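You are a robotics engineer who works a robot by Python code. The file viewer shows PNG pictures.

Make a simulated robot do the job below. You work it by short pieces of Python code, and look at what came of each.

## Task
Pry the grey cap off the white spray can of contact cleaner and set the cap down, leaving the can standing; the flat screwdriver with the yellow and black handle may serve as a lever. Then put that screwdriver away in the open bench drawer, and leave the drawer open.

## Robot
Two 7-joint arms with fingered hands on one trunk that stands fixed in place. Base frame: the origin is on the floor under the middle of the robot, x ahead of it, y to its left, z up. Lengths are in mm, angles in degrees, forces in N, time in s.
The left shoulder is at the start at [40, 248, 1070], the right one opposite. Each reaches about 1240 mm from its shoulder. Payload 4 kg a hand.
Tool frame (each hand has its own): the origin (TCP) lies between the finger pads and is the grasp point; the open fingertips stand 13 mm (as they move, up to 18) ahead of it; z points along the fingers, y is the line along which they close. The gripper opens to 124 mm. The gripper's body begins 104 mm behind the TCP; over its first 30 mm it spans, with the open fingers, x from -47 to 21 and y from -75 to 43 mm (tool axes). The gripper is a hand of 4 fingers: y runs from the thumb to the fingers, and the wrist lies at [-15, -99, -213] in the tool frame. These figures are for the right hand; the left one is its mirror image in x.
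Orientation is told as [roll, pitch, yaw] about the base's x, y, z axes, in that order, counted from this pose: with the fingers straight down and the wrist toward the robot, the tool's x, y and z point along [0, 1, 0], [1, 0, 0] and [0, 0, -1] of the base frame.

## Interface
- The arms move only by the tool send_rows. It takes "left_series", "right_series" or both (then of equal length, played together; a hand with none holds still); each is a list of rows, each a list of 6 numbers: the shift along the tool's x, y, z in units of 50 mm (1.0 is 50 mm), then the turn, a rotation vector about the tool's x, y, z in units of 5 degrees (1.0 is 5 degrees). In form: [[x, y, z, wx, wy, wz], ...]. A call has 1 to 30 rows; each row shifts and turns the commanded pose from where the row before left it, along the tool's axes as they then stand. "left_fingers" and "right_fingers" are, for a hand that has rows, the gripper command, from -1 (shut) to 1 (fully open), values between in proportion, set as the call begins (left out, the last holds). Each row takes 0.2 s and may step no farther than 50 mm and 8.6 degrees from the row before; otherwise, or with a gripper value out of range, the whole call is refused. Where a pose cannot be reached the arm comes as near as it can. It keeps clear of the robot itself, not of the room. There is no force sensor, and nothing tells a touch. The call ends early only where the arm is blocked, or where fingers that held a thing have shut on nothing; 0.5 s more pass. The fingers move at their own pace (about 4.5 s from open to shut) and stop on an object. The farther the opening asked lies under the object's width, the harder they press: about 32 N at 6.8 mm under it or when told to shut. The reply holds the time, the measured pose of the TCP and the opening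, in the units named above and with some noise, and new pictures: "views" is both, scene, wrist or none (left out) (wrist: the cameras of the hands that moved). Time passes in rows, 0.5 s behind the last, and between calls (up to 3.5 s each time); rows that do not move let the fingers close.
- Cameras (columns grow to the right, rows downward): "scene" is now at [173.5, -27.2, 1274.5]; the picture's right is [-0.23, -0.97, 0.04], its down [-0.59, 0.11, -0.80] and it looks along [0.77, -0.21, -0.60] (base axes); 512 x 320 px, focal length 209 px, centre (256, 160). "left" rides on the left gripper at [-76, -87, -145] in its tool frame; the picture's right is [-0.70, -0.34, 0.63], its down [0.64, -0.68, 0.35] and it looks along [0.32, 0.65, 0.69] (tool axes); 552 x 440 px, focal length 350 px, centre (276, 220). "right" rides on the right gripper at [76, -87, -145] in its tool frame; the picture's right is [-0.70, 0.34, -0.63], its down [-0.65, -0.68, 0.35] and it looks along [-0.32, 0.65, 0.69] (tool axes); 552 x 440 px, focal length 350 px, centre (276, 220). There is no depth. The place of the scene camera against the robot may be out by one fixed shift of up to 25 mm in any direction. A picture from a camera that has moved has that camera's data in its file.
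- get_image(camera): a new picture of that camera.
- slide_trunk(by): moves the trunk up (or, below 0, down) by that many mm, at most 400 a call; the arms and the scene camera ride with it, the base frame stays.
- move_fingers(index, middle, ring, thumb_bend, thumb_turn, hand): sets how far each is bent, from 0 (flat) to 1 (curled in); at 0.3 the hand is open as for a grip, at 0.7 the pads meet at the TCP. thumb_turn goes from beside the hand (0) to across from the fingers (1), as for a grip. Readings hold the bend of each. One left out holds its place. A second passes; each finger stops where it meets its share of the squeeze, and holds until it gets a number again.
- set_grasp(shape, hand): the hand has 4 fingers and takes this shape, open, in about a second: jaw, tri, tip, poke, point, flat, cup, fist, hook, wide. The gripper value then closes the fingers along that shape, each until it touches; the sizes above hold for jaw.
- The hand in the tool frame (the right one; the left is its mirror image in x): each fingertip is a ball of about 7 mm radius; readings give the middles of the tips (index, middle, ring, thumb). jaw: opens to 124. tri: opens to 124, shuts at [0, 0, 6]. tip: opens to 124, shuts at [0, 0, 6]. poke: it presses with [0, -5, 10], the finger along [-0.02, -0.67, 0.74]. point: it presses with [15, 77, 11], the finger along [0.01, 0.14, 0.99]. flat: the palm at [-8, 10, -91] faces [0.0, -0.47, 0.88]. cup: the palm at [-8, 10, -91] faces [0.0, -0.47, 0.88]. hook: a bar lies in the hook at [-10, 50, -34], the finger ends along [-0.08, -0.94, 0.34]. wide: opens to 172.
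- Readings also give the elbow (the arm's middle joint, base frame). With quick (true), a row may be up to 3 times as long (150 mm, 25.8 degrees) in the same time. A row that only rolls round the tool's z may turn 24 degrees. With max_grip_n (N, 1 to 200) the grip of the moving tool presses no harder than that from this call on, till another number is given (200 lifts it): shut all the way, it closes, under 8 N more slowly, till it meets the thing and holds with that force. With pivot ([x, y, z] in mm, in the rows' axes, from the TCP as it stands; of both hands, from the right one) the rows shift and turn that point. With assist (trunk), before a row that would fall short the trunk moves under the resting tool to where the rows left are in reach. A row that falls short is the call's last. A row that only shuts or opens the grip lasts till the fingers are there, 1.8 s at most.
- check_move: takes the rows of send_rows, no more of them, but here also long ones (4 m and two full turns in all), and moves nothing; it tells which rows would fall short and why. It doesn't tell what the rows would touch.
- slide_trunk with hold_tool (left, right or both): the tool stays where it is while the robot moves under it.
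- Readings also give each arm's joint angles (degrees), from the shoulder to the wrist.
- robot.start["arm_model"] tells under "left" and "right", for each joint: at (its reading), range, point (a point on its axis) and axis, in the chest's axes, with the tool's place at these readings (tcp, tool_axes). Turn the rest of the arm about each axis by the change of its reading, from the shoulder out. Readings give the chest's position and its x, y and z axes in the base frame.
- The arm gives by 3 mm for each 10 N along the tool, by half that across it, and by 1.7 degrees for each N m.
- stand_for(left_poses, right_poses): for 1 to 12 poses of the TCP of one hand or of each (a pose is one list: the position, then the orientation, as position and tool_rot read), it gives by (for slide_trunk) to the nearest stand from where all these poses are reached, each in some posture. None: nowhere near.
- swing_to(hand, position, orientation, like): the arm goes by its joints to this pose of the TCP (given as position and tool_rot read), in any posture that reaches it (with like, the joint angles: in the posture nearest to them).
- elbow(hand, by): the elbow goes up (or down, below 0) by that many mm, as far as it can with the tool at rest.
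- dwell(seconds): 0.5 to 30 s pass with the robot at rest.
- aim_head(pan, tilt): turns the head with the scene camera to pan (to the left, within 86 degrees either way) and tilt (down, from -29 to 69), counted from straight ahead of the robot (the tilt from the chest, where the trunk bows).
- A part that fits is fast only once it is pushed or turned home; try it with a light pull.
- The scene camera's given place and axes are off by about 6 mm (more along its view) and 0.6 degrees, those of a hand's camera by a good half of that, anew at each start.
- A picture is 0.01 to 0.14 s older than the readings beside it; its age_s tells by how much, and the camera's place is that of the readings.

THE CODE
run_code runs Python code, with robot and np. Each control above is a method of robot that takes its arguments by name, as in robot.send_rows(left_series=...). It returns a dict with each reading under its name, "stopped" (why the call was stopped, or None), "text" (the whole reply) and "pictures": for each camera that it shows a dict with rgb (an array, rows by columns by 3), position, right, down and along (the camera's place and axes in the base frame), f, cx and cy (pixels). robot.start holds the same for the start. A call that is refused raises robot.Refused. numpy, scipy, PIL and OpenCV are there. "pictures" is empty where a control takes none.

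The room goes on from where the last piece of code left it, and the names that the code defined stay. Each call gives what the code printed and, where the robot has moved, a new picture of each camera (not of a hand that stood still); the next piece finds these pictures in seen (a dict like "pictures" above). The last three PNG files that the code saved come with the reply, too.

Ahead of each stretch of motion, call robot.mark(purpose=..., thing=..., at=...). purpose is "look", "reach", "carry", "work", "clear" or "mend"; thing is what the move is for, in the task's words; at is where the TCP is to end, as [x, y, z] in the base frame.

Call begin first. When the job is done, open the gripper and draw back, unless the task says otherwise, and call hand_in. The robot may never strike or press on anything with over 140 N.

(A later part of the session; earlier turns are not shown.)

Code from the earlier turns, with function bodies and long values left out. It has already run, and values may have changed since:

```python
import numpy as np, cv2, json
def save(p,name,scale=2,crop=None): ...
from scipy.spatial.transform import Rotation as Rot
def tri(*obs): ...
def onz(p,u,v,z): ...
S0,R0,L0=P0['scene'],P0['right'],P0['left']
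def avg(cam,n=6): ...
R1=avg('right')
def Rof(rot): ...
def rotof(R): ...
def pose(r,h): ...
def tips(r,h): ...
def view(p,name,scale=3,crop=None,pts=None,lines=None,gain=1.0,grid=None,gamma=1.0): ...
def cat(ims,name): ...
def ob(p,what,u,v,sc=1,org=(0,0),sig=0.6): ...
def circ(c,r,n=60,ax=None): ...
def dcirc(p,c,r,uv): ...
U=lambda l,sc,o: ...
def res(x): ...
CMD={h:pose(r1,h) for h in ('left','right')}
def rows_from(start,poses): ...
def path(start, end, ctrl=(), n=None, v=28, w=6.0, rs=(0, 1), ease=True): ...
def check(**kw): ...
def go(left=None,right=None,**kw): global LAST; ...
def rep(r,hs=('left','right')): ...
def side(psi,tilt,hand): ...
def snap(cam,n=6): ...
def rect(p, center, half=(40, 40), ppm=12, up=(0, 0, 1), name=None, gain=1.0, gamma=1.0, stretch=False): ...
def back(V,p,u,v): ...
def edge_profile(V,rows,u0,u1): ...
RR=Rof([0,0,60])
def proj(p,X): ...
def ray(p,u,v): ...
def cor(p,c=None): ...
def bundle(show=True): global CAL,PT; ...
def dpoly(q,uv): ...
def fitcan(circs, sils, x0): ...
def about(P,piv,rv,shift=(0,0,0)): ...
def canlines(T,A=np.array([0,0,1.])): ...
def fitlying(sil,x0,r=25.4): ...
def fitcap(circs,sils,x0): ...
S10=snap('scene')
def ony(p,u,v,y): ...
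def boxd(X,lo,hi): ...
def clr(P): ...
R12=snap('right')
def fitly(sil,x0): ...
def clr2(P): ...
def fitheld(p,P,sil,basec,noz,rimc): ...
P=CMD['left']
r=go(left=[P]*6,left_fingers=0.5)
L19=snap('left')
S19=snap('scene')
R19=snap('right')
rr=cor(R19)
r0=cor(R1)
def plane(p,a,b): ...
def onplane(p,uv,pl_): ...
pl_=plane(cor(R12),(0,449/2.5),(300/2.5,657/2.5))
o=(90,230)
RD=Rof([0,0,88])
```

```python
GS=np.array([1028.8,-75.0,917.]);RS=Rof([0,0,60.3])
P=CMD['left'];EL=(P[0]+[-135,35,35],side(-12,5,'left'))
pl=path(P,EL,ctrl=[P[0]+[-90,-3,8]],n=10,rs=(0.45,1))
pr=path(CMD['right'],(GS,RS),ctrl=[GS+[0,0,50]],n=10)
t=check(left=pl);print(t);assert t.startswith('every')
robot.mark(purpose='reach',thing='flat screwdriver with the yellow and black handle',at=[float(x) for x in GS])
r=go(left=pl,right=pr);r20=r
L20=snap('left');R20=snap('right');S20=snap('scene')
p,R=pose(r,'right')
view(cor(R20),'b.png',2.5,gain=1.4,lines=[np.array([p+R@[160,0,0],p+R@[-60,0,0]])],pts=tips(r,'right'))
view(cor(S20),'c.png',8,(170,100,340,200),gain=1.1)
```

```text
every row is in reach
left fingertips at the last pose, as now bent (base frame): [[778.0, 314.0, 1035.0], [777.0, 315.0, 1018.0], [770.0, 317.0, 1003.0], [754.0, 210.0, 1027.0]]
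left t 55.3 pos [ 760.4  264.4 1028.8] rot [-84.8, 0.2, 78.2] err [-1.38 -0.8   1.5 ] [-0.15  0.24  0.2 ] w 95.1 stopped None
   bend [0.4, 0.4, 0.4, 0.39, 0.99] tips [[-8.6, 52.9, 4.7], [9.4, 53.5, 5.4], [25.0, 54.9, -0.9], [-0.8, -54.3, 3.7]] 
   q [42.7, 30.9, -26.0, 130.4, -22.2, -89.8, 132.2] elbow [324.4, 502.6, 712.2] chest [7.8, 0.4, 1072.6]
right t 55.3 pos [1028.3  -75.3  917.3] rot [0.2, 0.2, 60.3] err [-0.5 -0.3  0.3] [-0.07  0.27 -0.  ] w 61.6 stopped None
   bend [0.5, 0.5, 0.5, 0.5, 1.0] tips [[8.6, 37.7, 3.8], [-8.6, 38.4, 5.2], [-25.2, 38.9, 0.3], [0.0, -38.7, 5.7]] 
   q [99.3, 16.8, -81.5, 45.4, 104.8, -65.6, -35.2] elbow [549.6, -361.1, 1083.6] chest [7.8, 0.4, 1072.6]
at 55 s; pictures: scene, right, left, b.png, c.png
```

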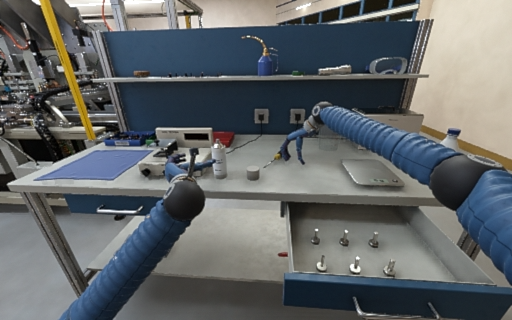

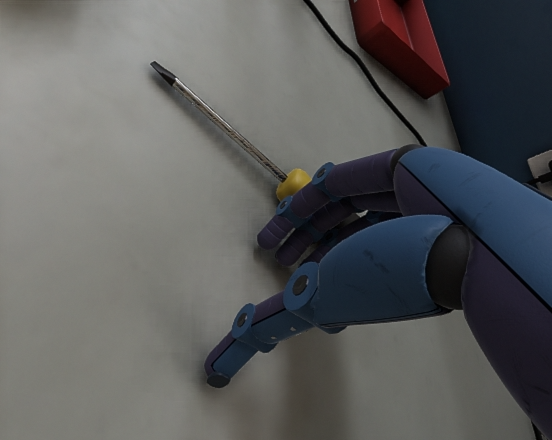

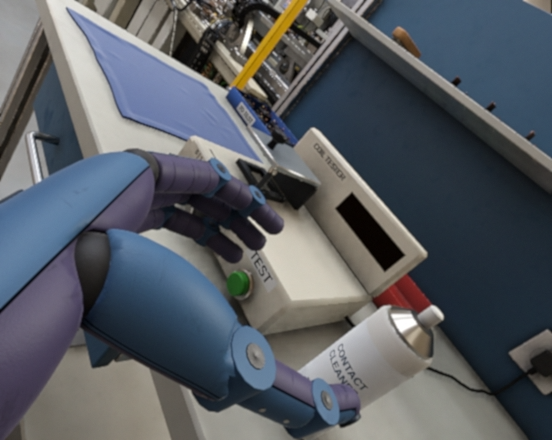

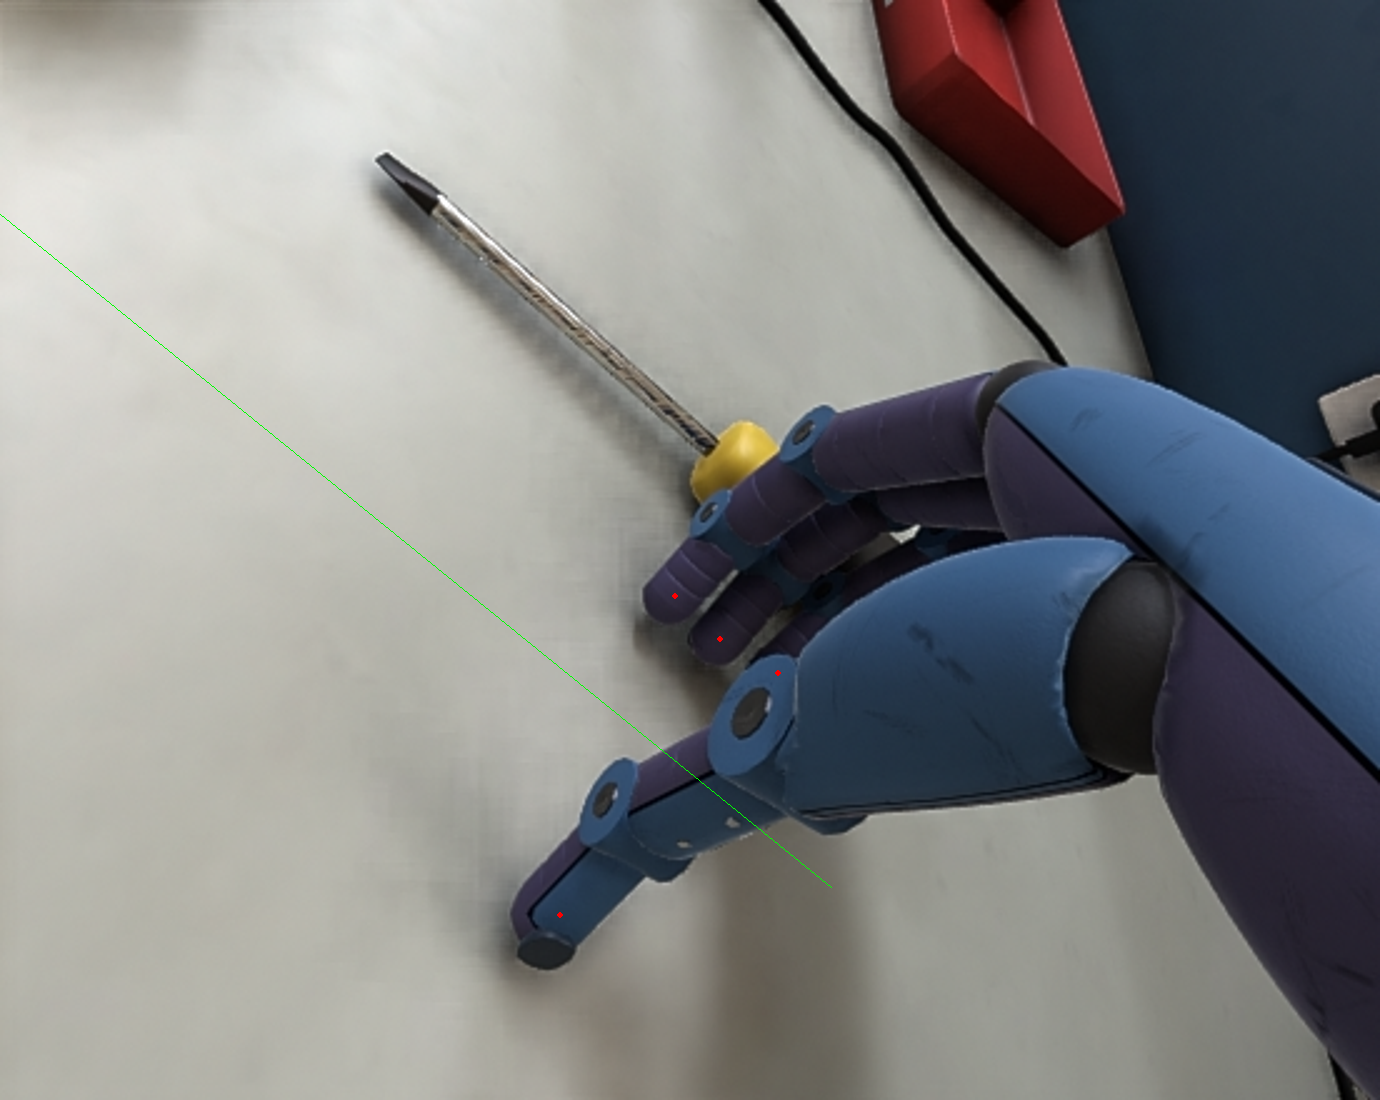

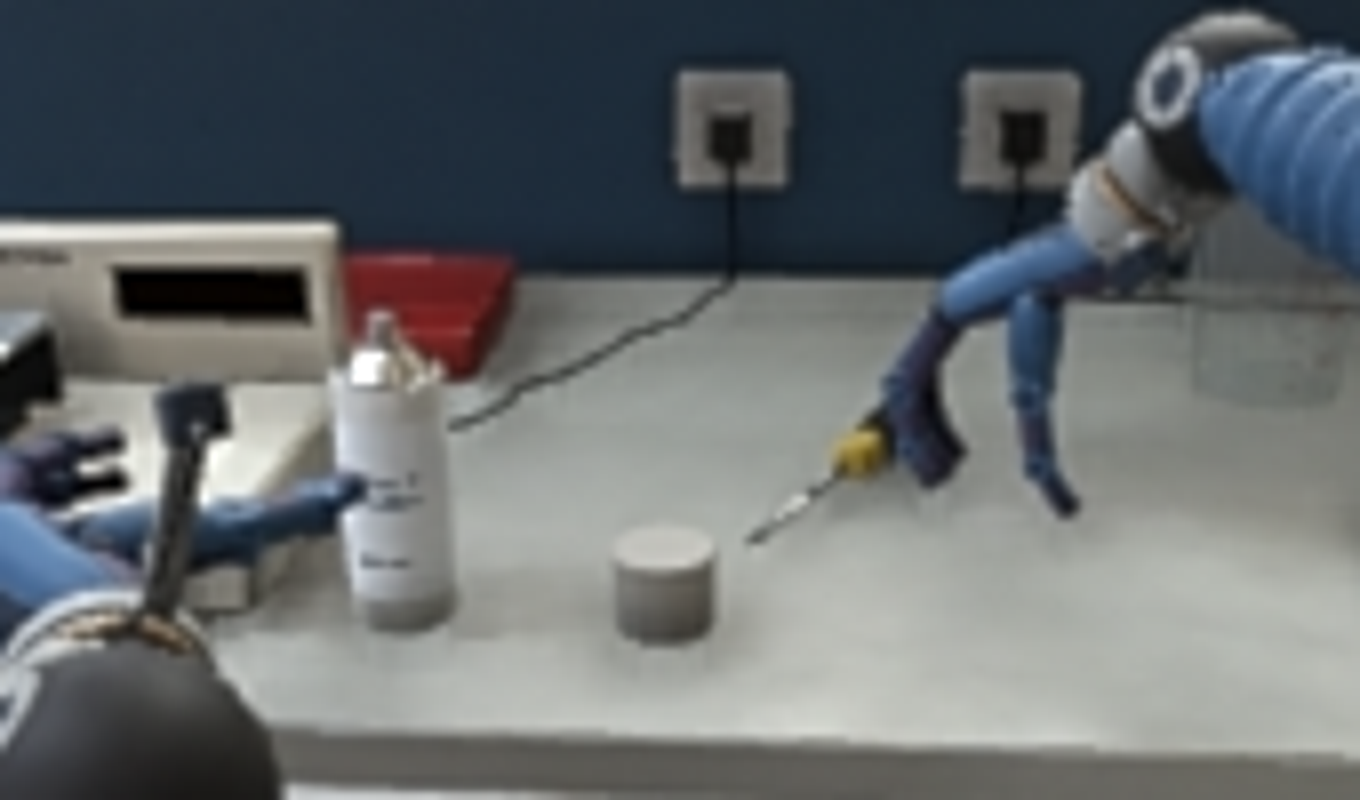

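```python
R21=snap('right');S21=snap('scene');print(np.abs(R21['rgb']-R20['rgb']).mean())
rr,sc=cor(R20),cor(S20)
print(tri((rr,381/2.5,157/2.5),(sc,*U((747,543),8,(170,100)))),tri((rr,712/2.5,447/2.5),(sc,*U((848,466),8,(170,100)))))
for zt_,zh in [(905,914),(910,915),(913,916)]:
    A,B=onz(rr,381/2.5,157/2.5,zt_),onz(rr,712/2.5,447/2.5,zh);d=A-B
    print(A,B,np.linalg.norm(d),np.degrees(np.arctan2(d[1],d[0])),R.T@(A-p),R.T@(B-p))
view(cor(R21),'a.png',5,(130,40,400,300),gain=1.5)
view(cor(S21),'b.png',16,(250,130,320,180),gain=1.1)
```

```text
2.0322788574147266
(array([960.47,  61.67, 906.24]), [0.4, 0.4]) (array([1055.12,    8.89,  912.22]), [0.9, 0.9])
[960.58  62.4  905.  ] [1054.39    8.5   914.  ] 108.56039634859594 150.1193496183713 [127.    86.1   12.44] [18.85 85.73  3.07]
[959.17  56.97 910.  ] [1053.48    7.7   915.  ] 106.51675653025644 152.41595129031435 [125.56  80.67   7.46] [19.25 84.58  2.07]
[958.32  53.71 913.  ] [1052.56    6.9   916.  ] 105.26773288760018 153.58654410498016 [124.69  77.41   4.47] [19.65 83.43  1.08]
at 55 s; pictures: a.png, b.png
```

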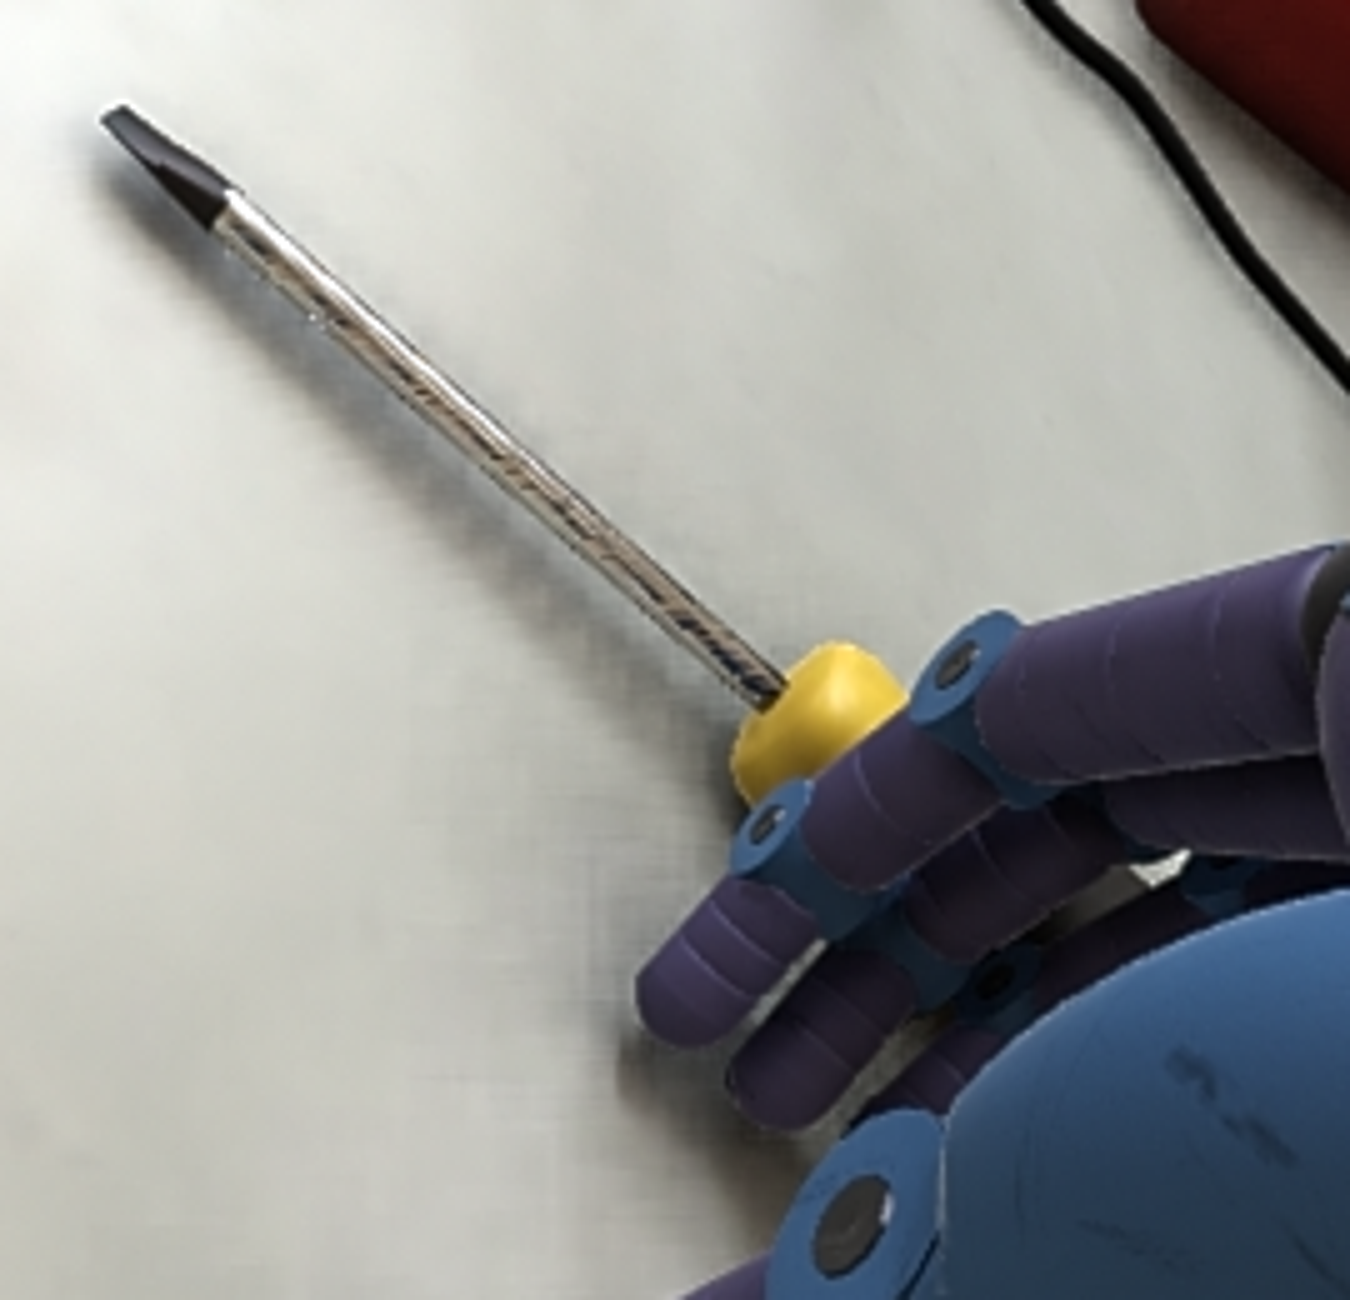

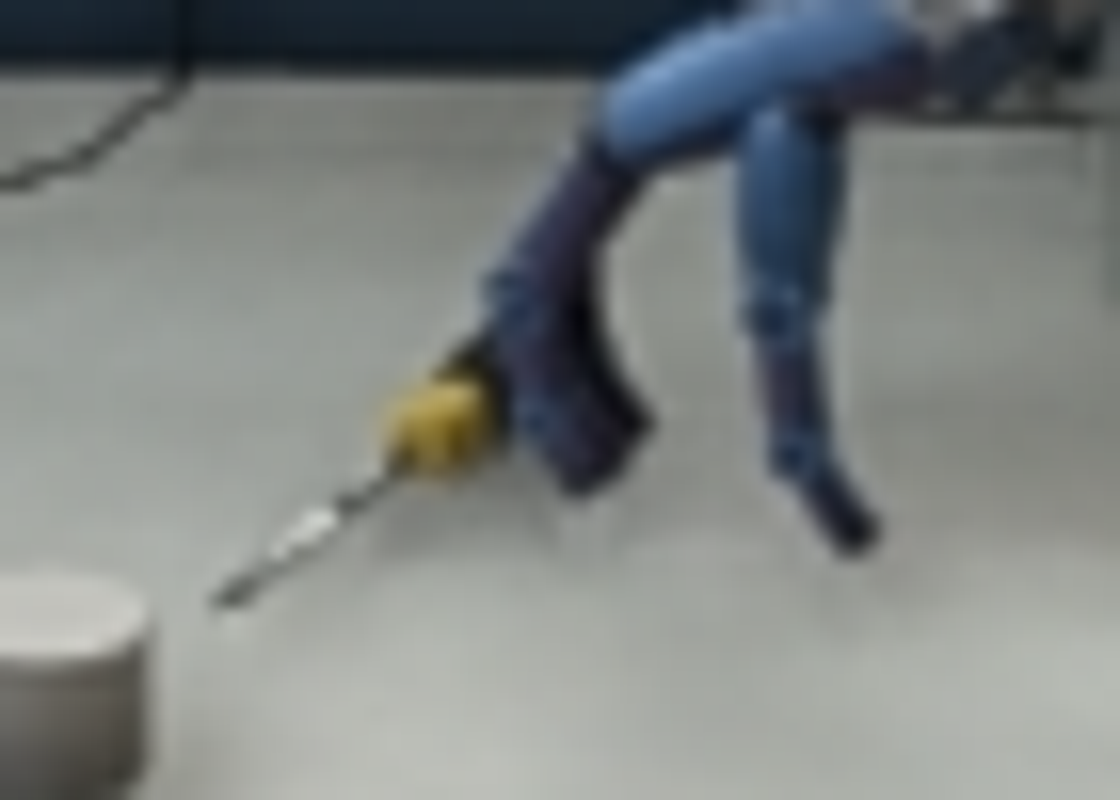

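```python
GS2=np.array([1095.8,-15.4,917.])
P=CMD['right']
pr=path(P,(GS2+[0,0,38],RS),ctrl=[P[0]+[0,0,65],GS2+[-8,-8,72]],n=9)
t=check(right=pr+[(GS2,RS),(GS2+[-40,-20,70],RS)]);print(t)
print([(RS.T@(q-GS2)).round(0) for q,_ in pr])
if t.startswith('every'):
    robot.mark(purpose='mend',thing='flat screwdriver with the yellow and black handle',at=[float(x) for x in GS2])
    r=go(right=pr);r22=r
    R22=snap('right');S22=snap('scene')
    view(cor(R22),'b.png',2.5,gain=1.4,lines=[np.array([GS2+RS@[155,0,11],GS2+RS@[48,0,3],GS2+RS@[-60,0,-2]])],pts=tips(r,'right'))
    view(cor(S22),'c.png',8,(170,100,340,200),gain=1.1)
```

```text
right hand would fall short: row 6, 7, 8, 9, 10, 11 (row 6: the arm is stretched; short by 7.0 mm and 0.0 degrees; another posture of the arm reaches the last pose; with assist the robot looks for a place from which the rows are in reach)
right fingertips at the last pose, as now bent (base frame): [[1066.0, 2.0, 984.0], [1081.0, -6.0, 983.0], [1096.0, -13.0, 988.0], [1035.0, -69.0, 982.0]]
[array([ 28., -84.,  -9.]), array([ 28., -82., -22.]), array([ 25., -75., -36.]), array([ 21., -62., -49.]), array([ 15., -46., -56.]), array([  9., -29., -58.]), array([  5., -14., -54.]), array([  1.,  -4., -46.]), array([  0.,   0., -38.])]
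at 55 s; pictures: scene
```

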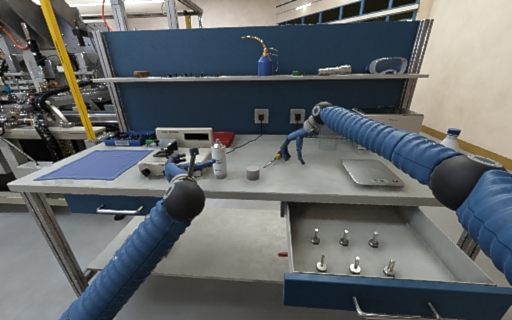

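```python
f6=lambda p,R:[float(x) for x in np.r_[p,rotof(R)]]
print(robot.stand_for(right_poses=[f6(GS2,RS),f6(GS2+[0,0,55],RS),f6([705,-385,795],RD)])['text'])
print(robot.stand_for(right_poses=[f6(GS2+[15,0,0],RS),f6(GS2+[15,0,55],RS),f6([705,-385,795],RD)])['text'])
for tx,ty,back_ in [(6,0,0),(10,0,0),(8,3,4),(10,4,6),(14,0,4),(14,5,6)]:
    Rt=RS@Rot.from_rotvec(np.radians([-tx,-ty,0])).as_matrix();G=GS2+RS[:,0]*back_
    W=G+Rt@[-15,-99,-213]
    pr=path(P,(G+[0,0,38],Rt),ctrl=[P[0]+[0,0,65],G+[-8,-8,72]],n=9,rs=(0,0.7))
    print(tx,ty,back_,W,np.linalg.norm(W-[40,-248,1070]),check(right=pr+[(G,Rt)]))
```

```text
by: None
by: None
6 0 0 [1049.02 -127.7  1118.48] 1017.3193026185512 right hand would fall short: row 7, 8, 9 (row 7: the arm is stretched; short by 5.0 mm and 0.0 degrees; the last pose is in reach with the trunk moved by -100.0 mm; with assist the robot looks for a place from which the rows are in reach)
right fingertips at the last pose, as now bent (base frame): [[1106.0, 22.0, 917.0], [1121.0, 14.0, 916.0], [1135.0, 6.0, 922.0], [1076.0, -48.0, 907.0]]
10 0 0 [1042.2  -139.65 1109.57] 1008.8153282013448 right hand would fall short: row 8, 9 (row 8: the arm is stretched; short by 4.0 mm and 0.0 degrees; the last pose is in reach with the trunk moved by -50.0 mm; with assist the robot looks for a place from which the rows are in reach)
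right fingertips at the last pose, as now bent (base frame): [[1106.0, 22.0, 920.0], [1121.0, 14.0, 919.0], [1135.0, 6.0, 924.0], [1076.0, -48.0, 905.0]]
8 3 4 [1032.72 -126.46 1114.65] 1001.1272462174811 every row is in reach
right fingertips at the last pose, as now bent (base frame): [[1103.0, 24.0, 918.0], [1118.0, 16.0, 918.0], [1131.0, 8.0, 924.0], [1072.0, -46.0, 906.0]]
10 4 6 [1024.61 -129.68 1110.11] 992.5003968379101 every row is in reach
right fingertips at the last pose, as now bent (base frame): [[1101.0, 25.0, 920.0], [1116.0, 17.0, 920.0], [1129.0, 9.0, 926.0], [1071.0, -45.0, 905.0]]
14 0 4 [1032.23 -149.05 1099.72] 997.5954164893482 every row is in reach
right fingertips at the last pose, as now bent (base frame): [[1103.0, 24.0, 923.0], [1118.0, 16.0, 922.0], [1131.0, 7.0, 927.0], [1073.0, -45.0, 902.0]]
14 5 6 [1015.34 -139.53 1100.25] 981.8227278738333 every row is in reach
right fingertips at the last pose, as now bent (base frame): [[1101.0, 25.0, 922.0], [1116.0, 17.0, 922.0], [1129.0, 9.0, 929.0], [1072.0, -44.0, 902.0]]
at 55 s; pictures: scene
```

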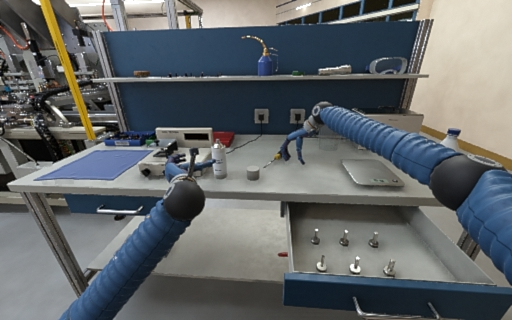

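```python
Rt=RS@Rot.from_rotvec(np.radians([-5,-5,0])).as_matrix();G=GS2+RS[:,0]*9+[0,0,0.5]
pr=path(P,(G+[0,0,36],Rt),ctrl=[P[0]+[0,0,68],G+[-8,-8,72]],n=9,rs=(0.1,0.7))
t=check(right=pr+[(G,Rt)]);print(t)
if t.startswith('every'):
    robot.mark(purpose='mend',thing='flat screwdriver with the yellow and black handle',at=[float(x) for x in G])
    r=go(right=pr);r22=r
    R22=snap('right');S22=snap('scene')
    sdl=[np.array([GS2+RS@[155,0,11],GS2+RS@[48,0,3],GS2+RS@[-60,0,-4]])]
    view(cor(R22),'b.png',2.5,gain=1.4,lines=sdl,pts=tips(r,'right'))
    view(cor(S22),'c.png',8,(170,100,340,200),gain=1.1,lines=sdl)
```

```text
every row is in reach
right fingertips at the last pose, as now bent (base frame): [[1099.0, 27.0, 917.0], [1114.0, 18.0, 917.0], [1127.0, 11.0, 924.0], [1068.0, -44.0, 909.0]]
right t 57.6 pos [1087.7  -11.9  953.1] rot [-4.9, -4.9, 60.7] err [-0.28 -0.96 -0.4 ] [-0.03  0.14  0.19] w 61.6 stopped None
   bend [0.5, 0.5, 0.5, 0.5, 1.0] tips [[8.6, 37.7, 3.8], [-8.6, 38.4, 5.2], [-25.2, 38.9, 0.3], [0.0, -38.7, 5.7]] 
   q [101.2, 3.3, -76.0, 23.9, 103.6, -63.6, -46.3] elbow [561.1, -241.7, 1104.8] chest [7.1, 2.1, 1073.1]
at 58 s; pictures: scene, right, b.png, c.png
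```

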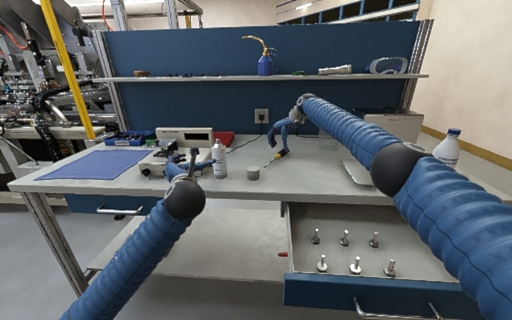

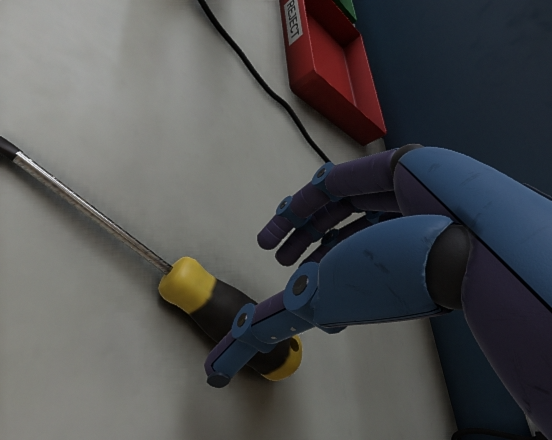

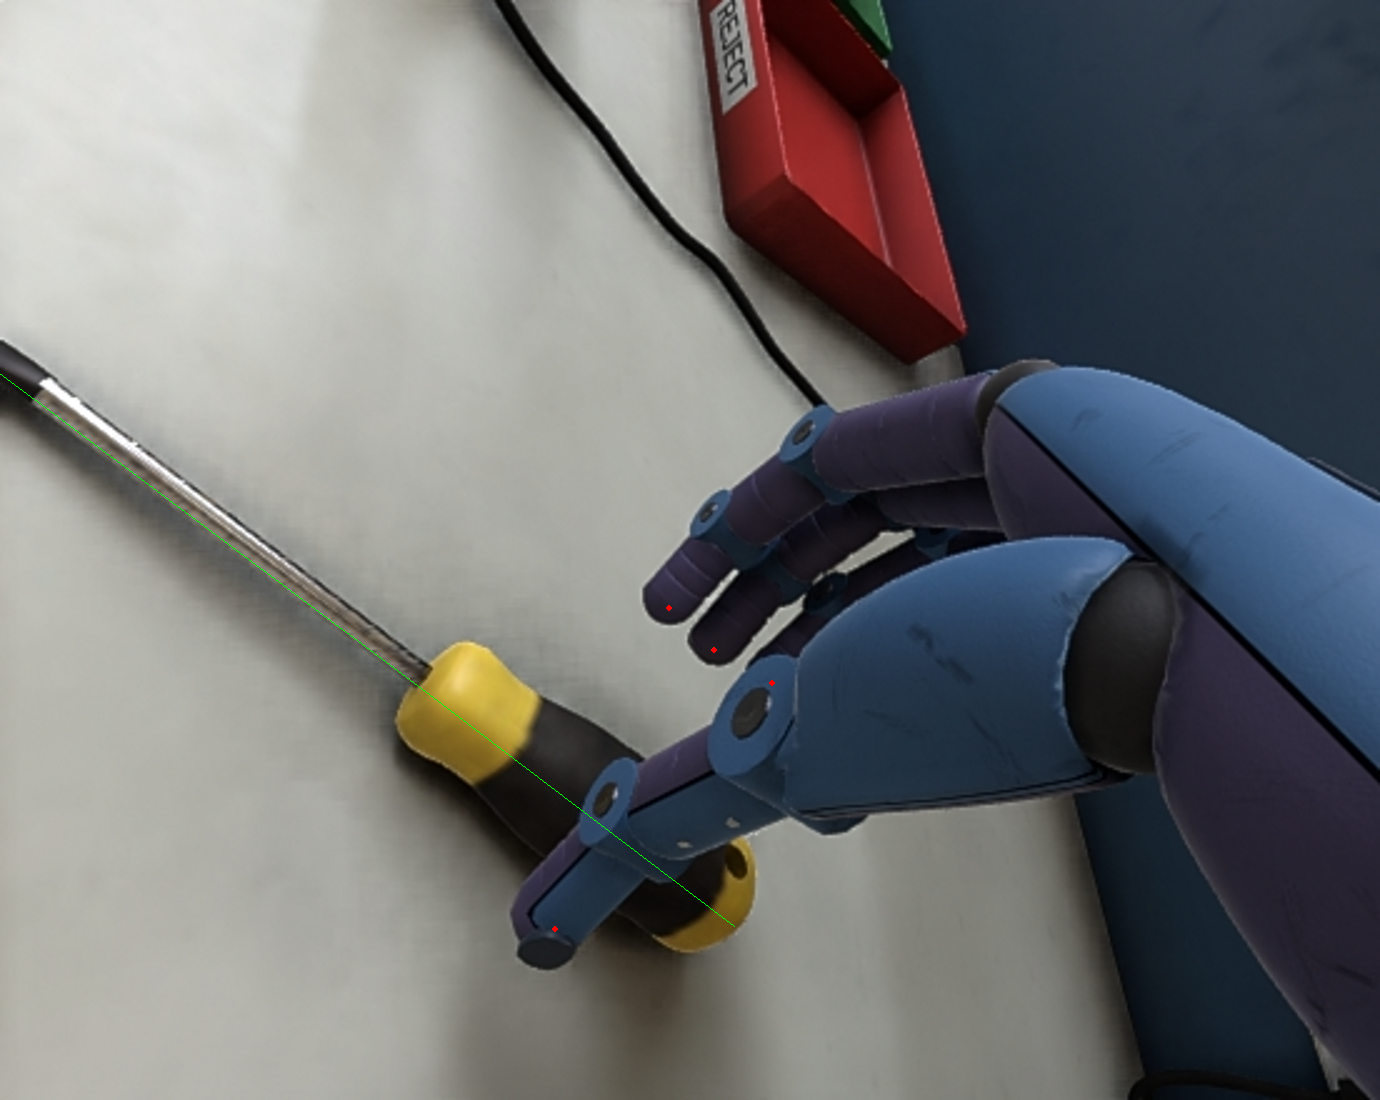

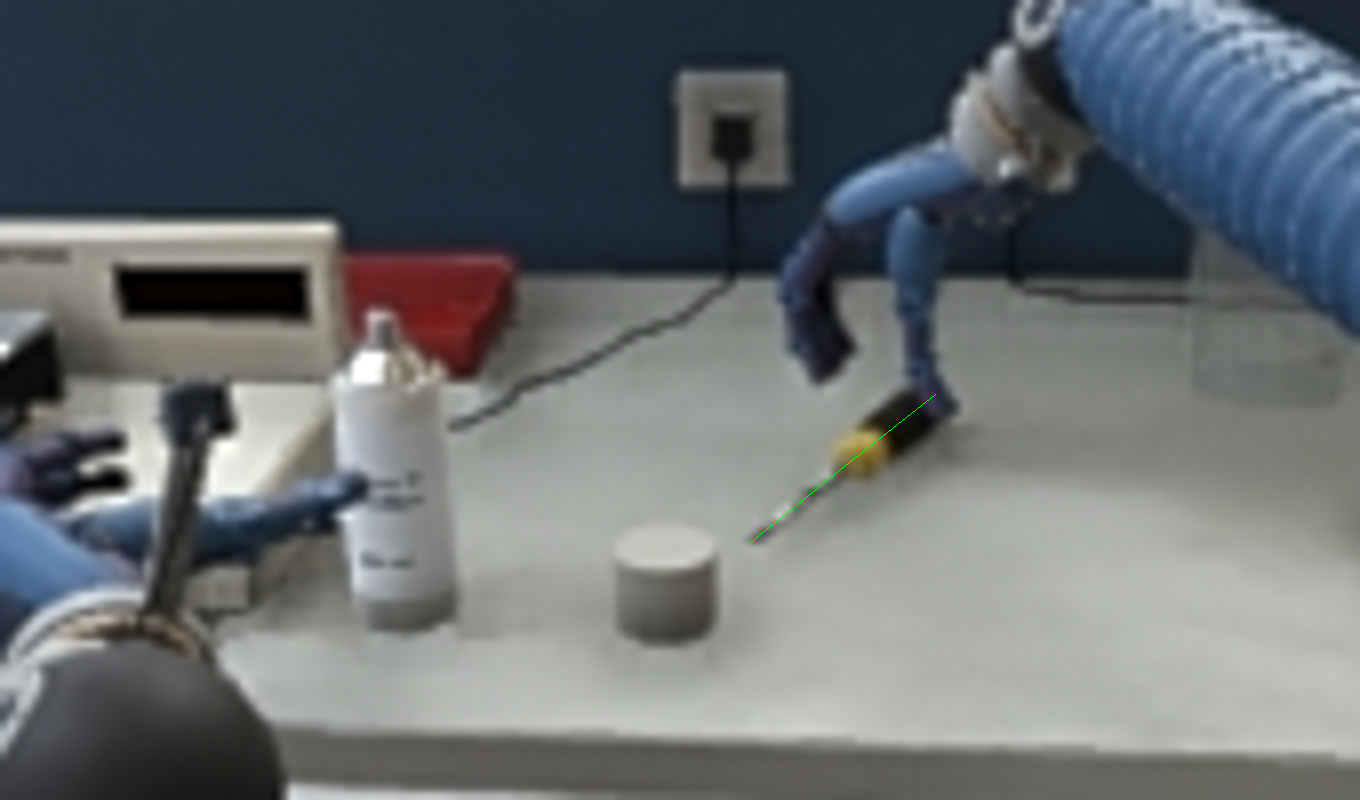

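```python
G=G+RS[:,1]*1.0+[0,0,-0.5]
robot.mark(purpose='reach',thing='flat screwdriver with the yellow and black handle',at=[float(x) for x in G])
r=go(right=path(CMD['right'],(G,Rt),n=5));r23=r
R23=snap('right');S23=snap('scene')
view(cor(R23),'b.png',2.5,gain=1.4,lines=sdl,pts=tips(r,'right'))
view(cor(S23),'c.png',12,(240,110,330,190),gain=1.1)
```

```text
right t 59.3 pos [1086.4   -9.2  917.4] rot [-4.9, -4.9, 60.7] err [-2.08  0.87  0.4 ] [-0.03  0.14  0.19] w 61.6 stopped None
   bend [0.5, 0.5, 0.5, 0.5, 1.0] tips [[8.6, 37.7, 3.8], [-8.6, 38.4, 5.2], [-25.2, 38.9, 0.3], [0.0, -38.7, 5.7]] 
   q [98.8, 4.1, -75.6, 25.8, 102.2, -61.7, -46.1] elbow [557.7, -252.5, 1083.8] chest [7.0, 2.0, 1073.1]
at 59 s; pictures: scene, right, b.png, c.png
```

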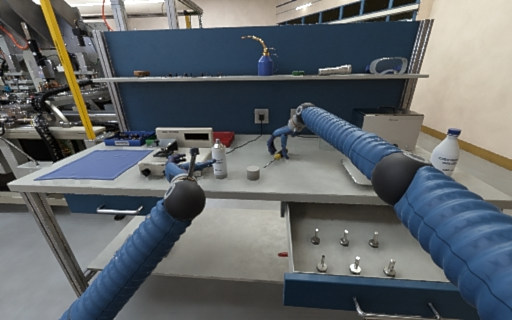

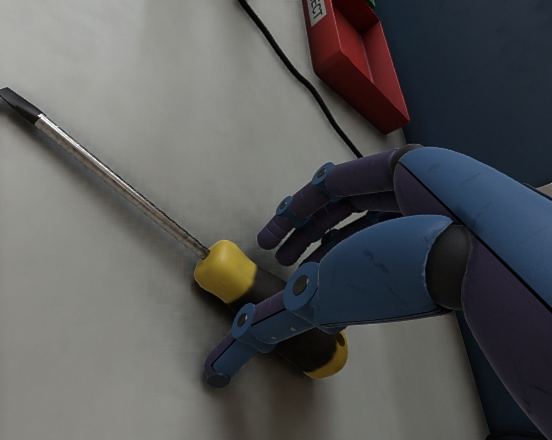

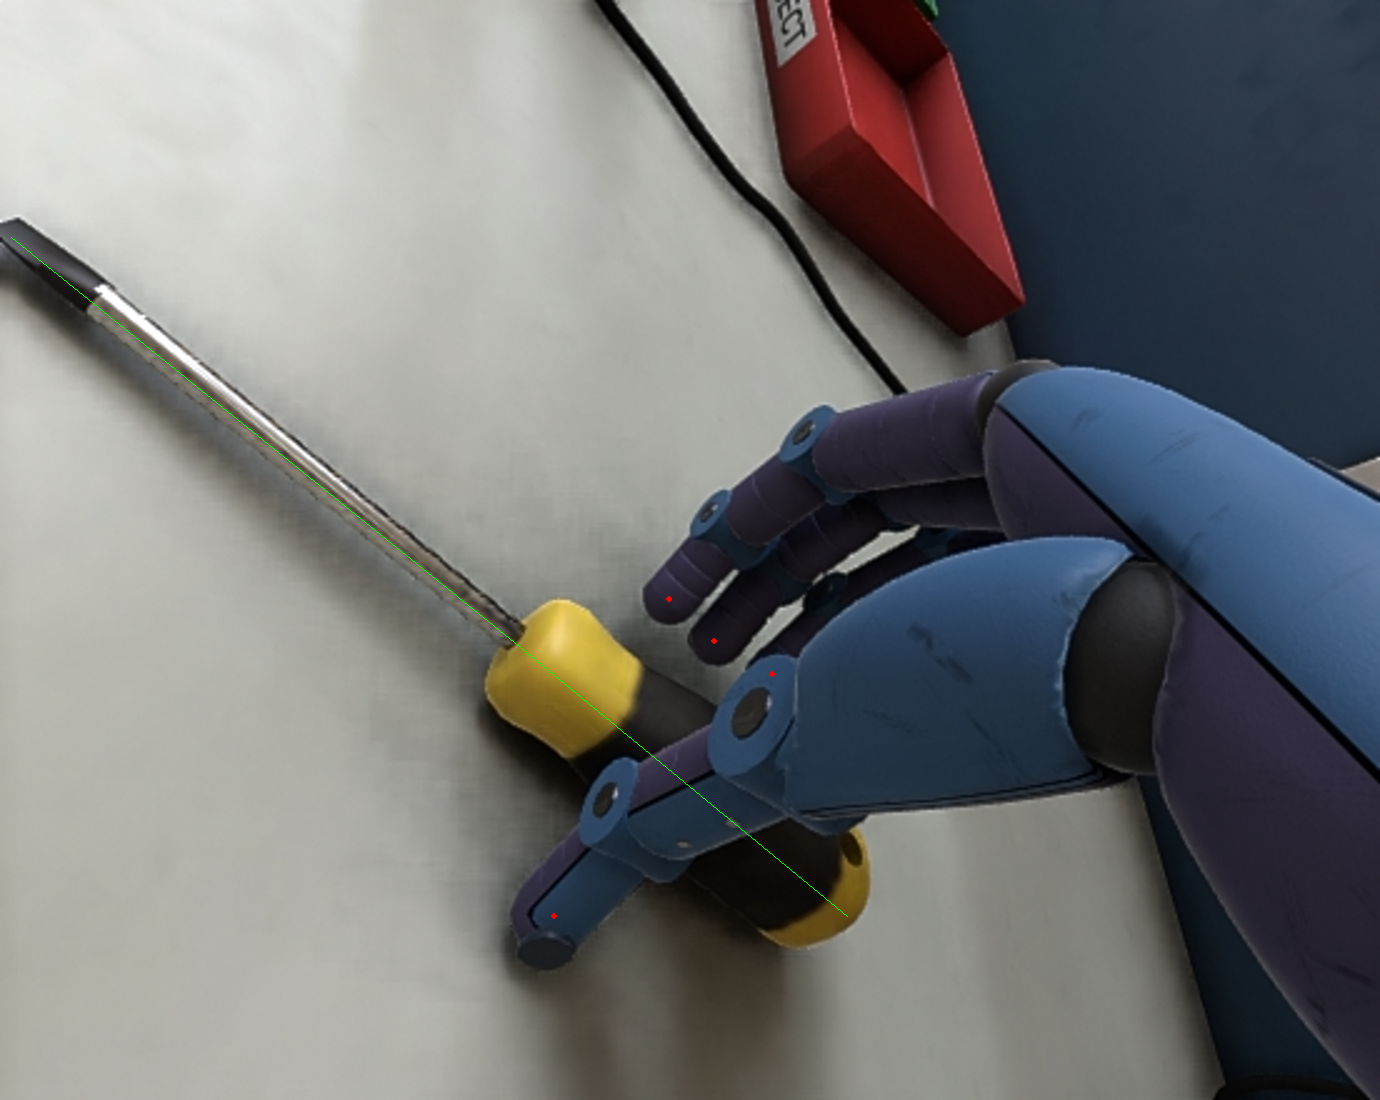

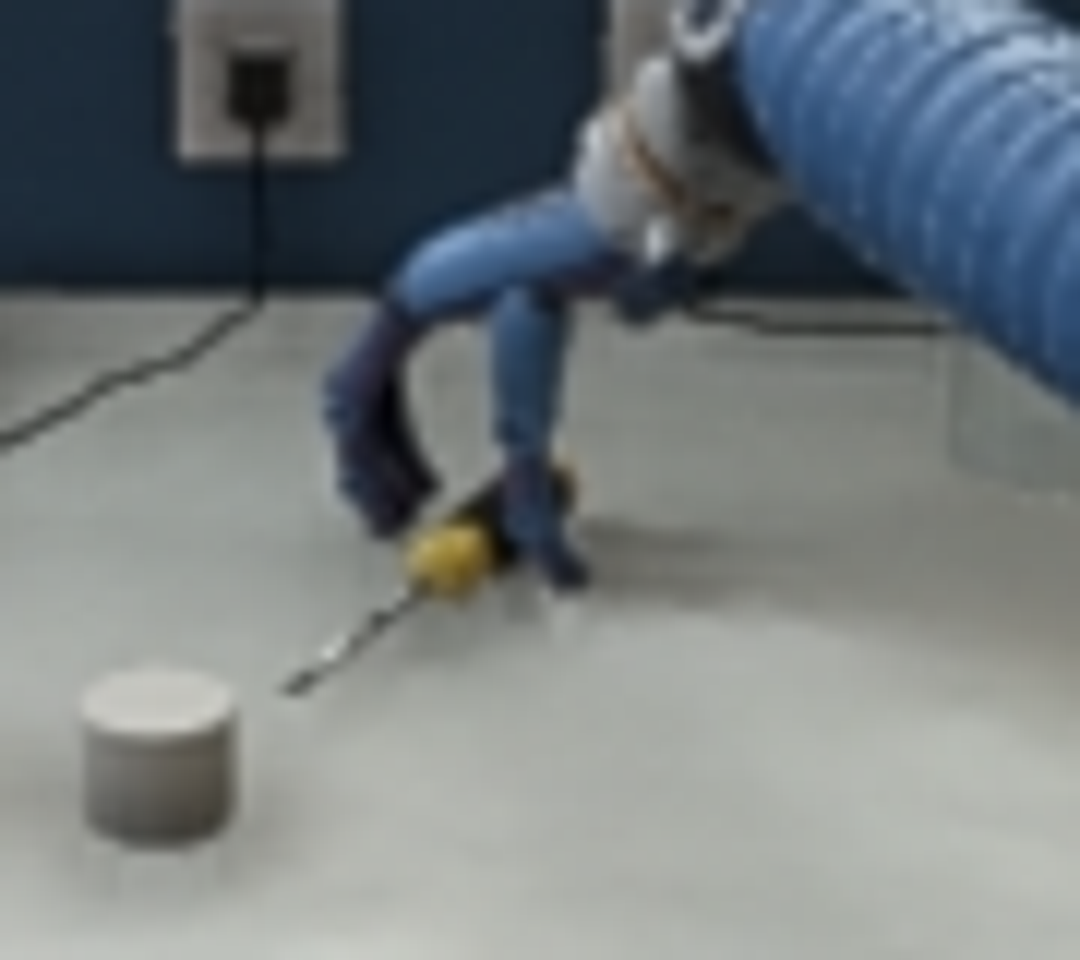

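```python
P=CMD['right'];pr=path(P,(P[0]+[0,0,-1.5],Rt),n=4)
r=go(right=pr+[pr[-1]]*8,right_fingers=-1,max_grip_n=13);r24=r
R24=snap('right');S24=snap('scene')
view(cor(R24),'b.png',2.5,gain=1.4,lines=sdl,pts=tips(r,'right'))
view(cor(S24),'c.png',12,(240,110,330,190),gain=1.1)
```

```text
right t 63.3 pos [1088.4   -9.2  916.7] rot [-4.9, -5.1, 60.5] err [-0.08  0.87  1.2 ] [ 0.15  0.05 -0.01] w 27.0 stopped None
   bend [0.62, 0.6, 0.61, 0.61, 1.0] tips [[8.1, 18.9, 4.5], [-8.6, 21.9, 5.5], [-25.6, 21.3, -0.3], [0.0, -22.3, 7.2]] 
   q [98.7, 4.2, -75.5, 25.9, 102.2, -61.6, -46.2] elbow [558.7, -251.5, 1079.3] chest [7.8, 1.2, 1074.0]
at 63 s; pictures: scene, right, b.png, c.png
```

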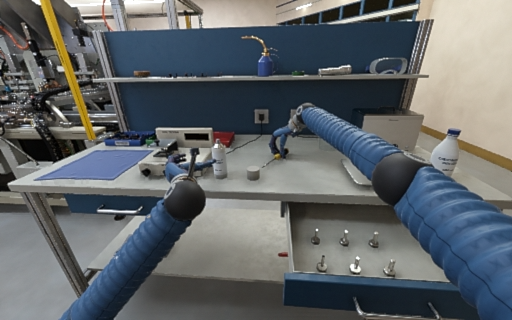

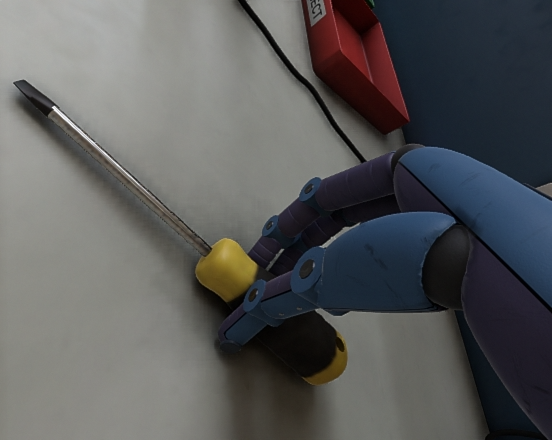

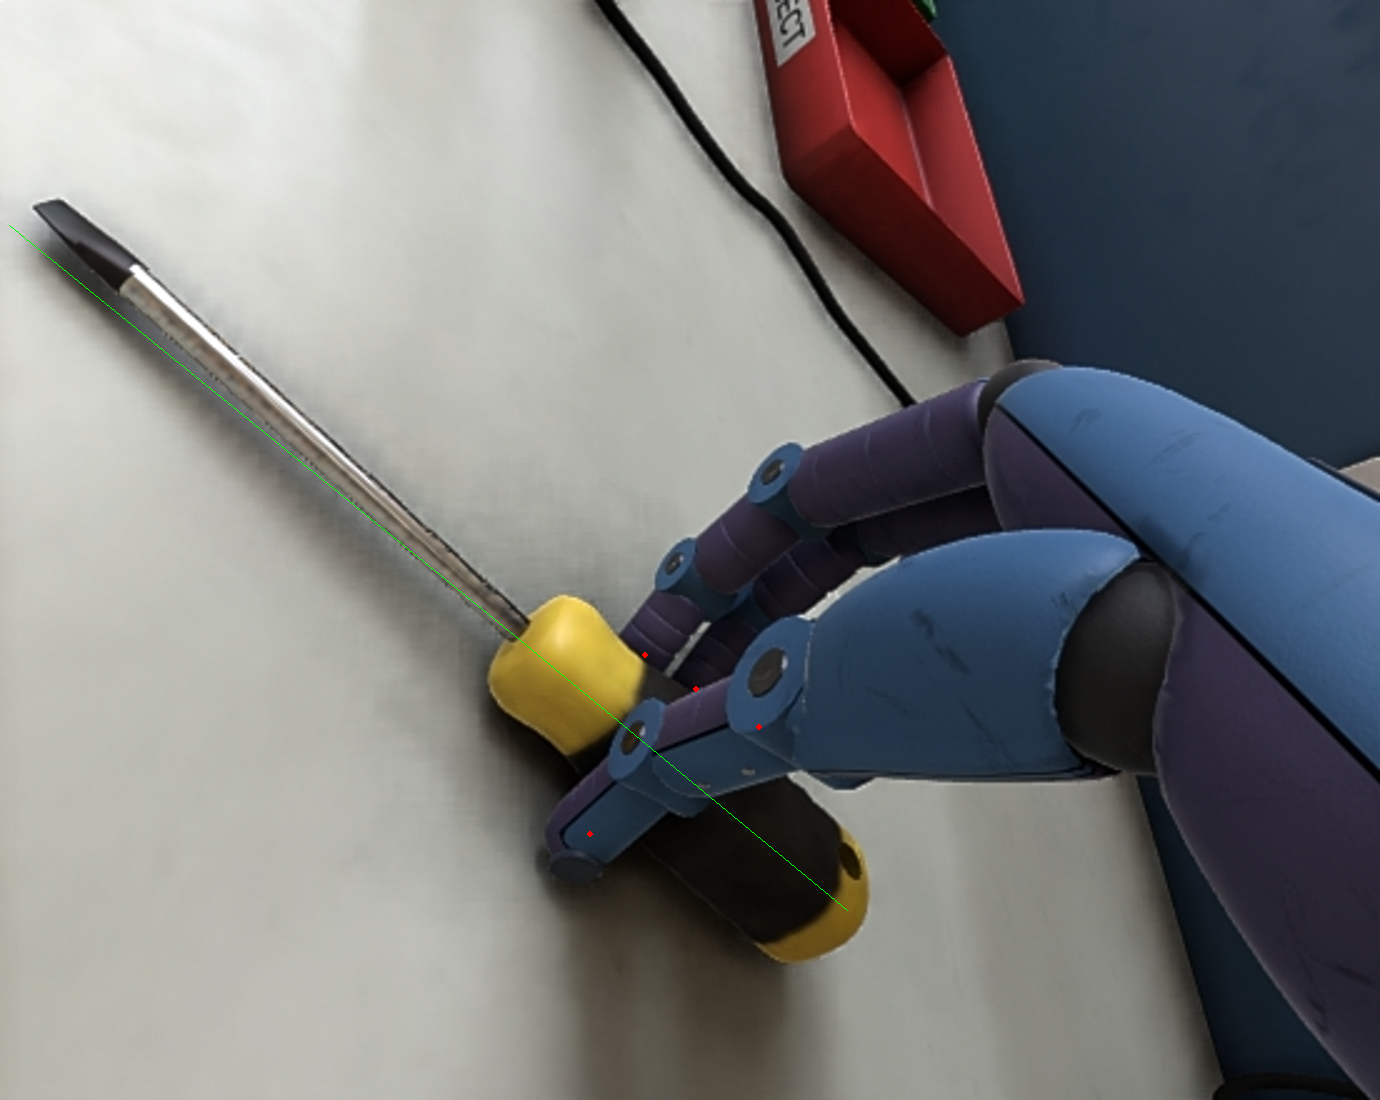

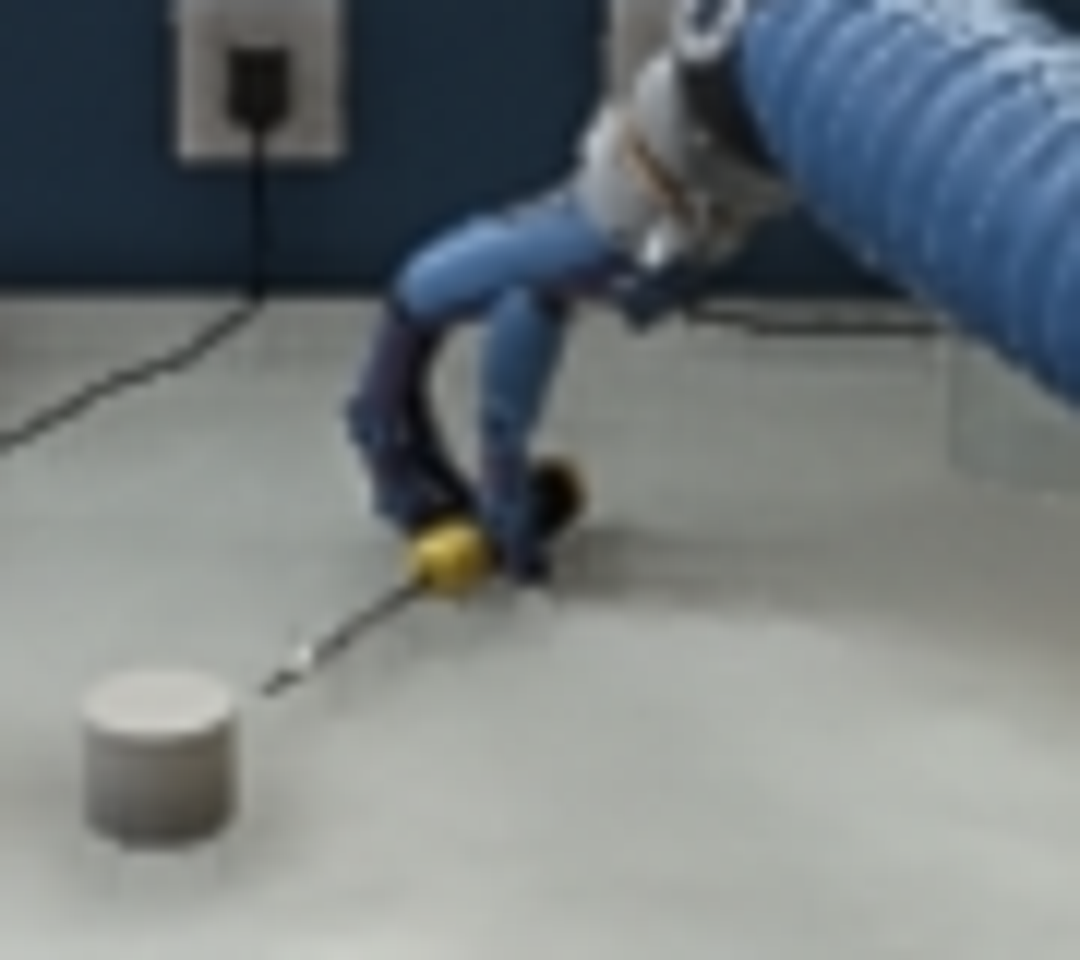

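```python
Rz=lambda a:Rot.from_euler('z',a,degrees=True).as_matrix()
P=CMD['right'];E=(np.array([990,-110,975.]),Rz(8)@Rt);RD=Rz(31)@Rt
pr=path(P,E,ctrl=[P[0]+[-5,-3,50]],n=8,rs=(0.3,1))
t=check(right=pr+[(np.array([705,-382,960.]),RD),(np.array([705,-382,795.]),RD)]);print(t);assert t.startswith('every')
robot.mark(purpose='carry',thing='flat screwdriver with the yellow and black handle',at=[705.,-382.,795.])
r=go(right=pr);r25=r
R25=snap('right');S25=snap('scene')
view(cor(R25),'b.png',2.5,gain=1.4,pts=tips(r,'right'))
view(cor(S25),'c.png',3,gain=1.1)
```

```text
every row is in reach
right fingertips at the last pose, as now bent (base frame): [[696.0, -363.0, 792.0], [713.0, -359.0, 794.0], [729.0, -359.0, 800.0], [705.0, -403.0, 787.0]]
right t 66.1 pos [ 990.2 -109.3  975.8] rot [-5.2, -5.1, 68.8] err [0.2 0.7 0.8] [ 0.03 -0.21  0.26] w 26.9 stopped None
   bend [0.62, 0.6, 0.61, 0.61, 1.0] tips [[8.1, 18.9, 4.5], [-8.6, 21.9, 5.5], [-25.6, 21.3, -0.3], [0.0, -22.3, 7.2]] 
   q [100.4, 26.1, -78.4, 59.6, 106.6, -64.6, -39.9] elbow [518.7, -444.7, 1093.0] chest [7.3, -0.3, 1071.9]
at 66 s; pictures: scene, right, b.png, c.png
```

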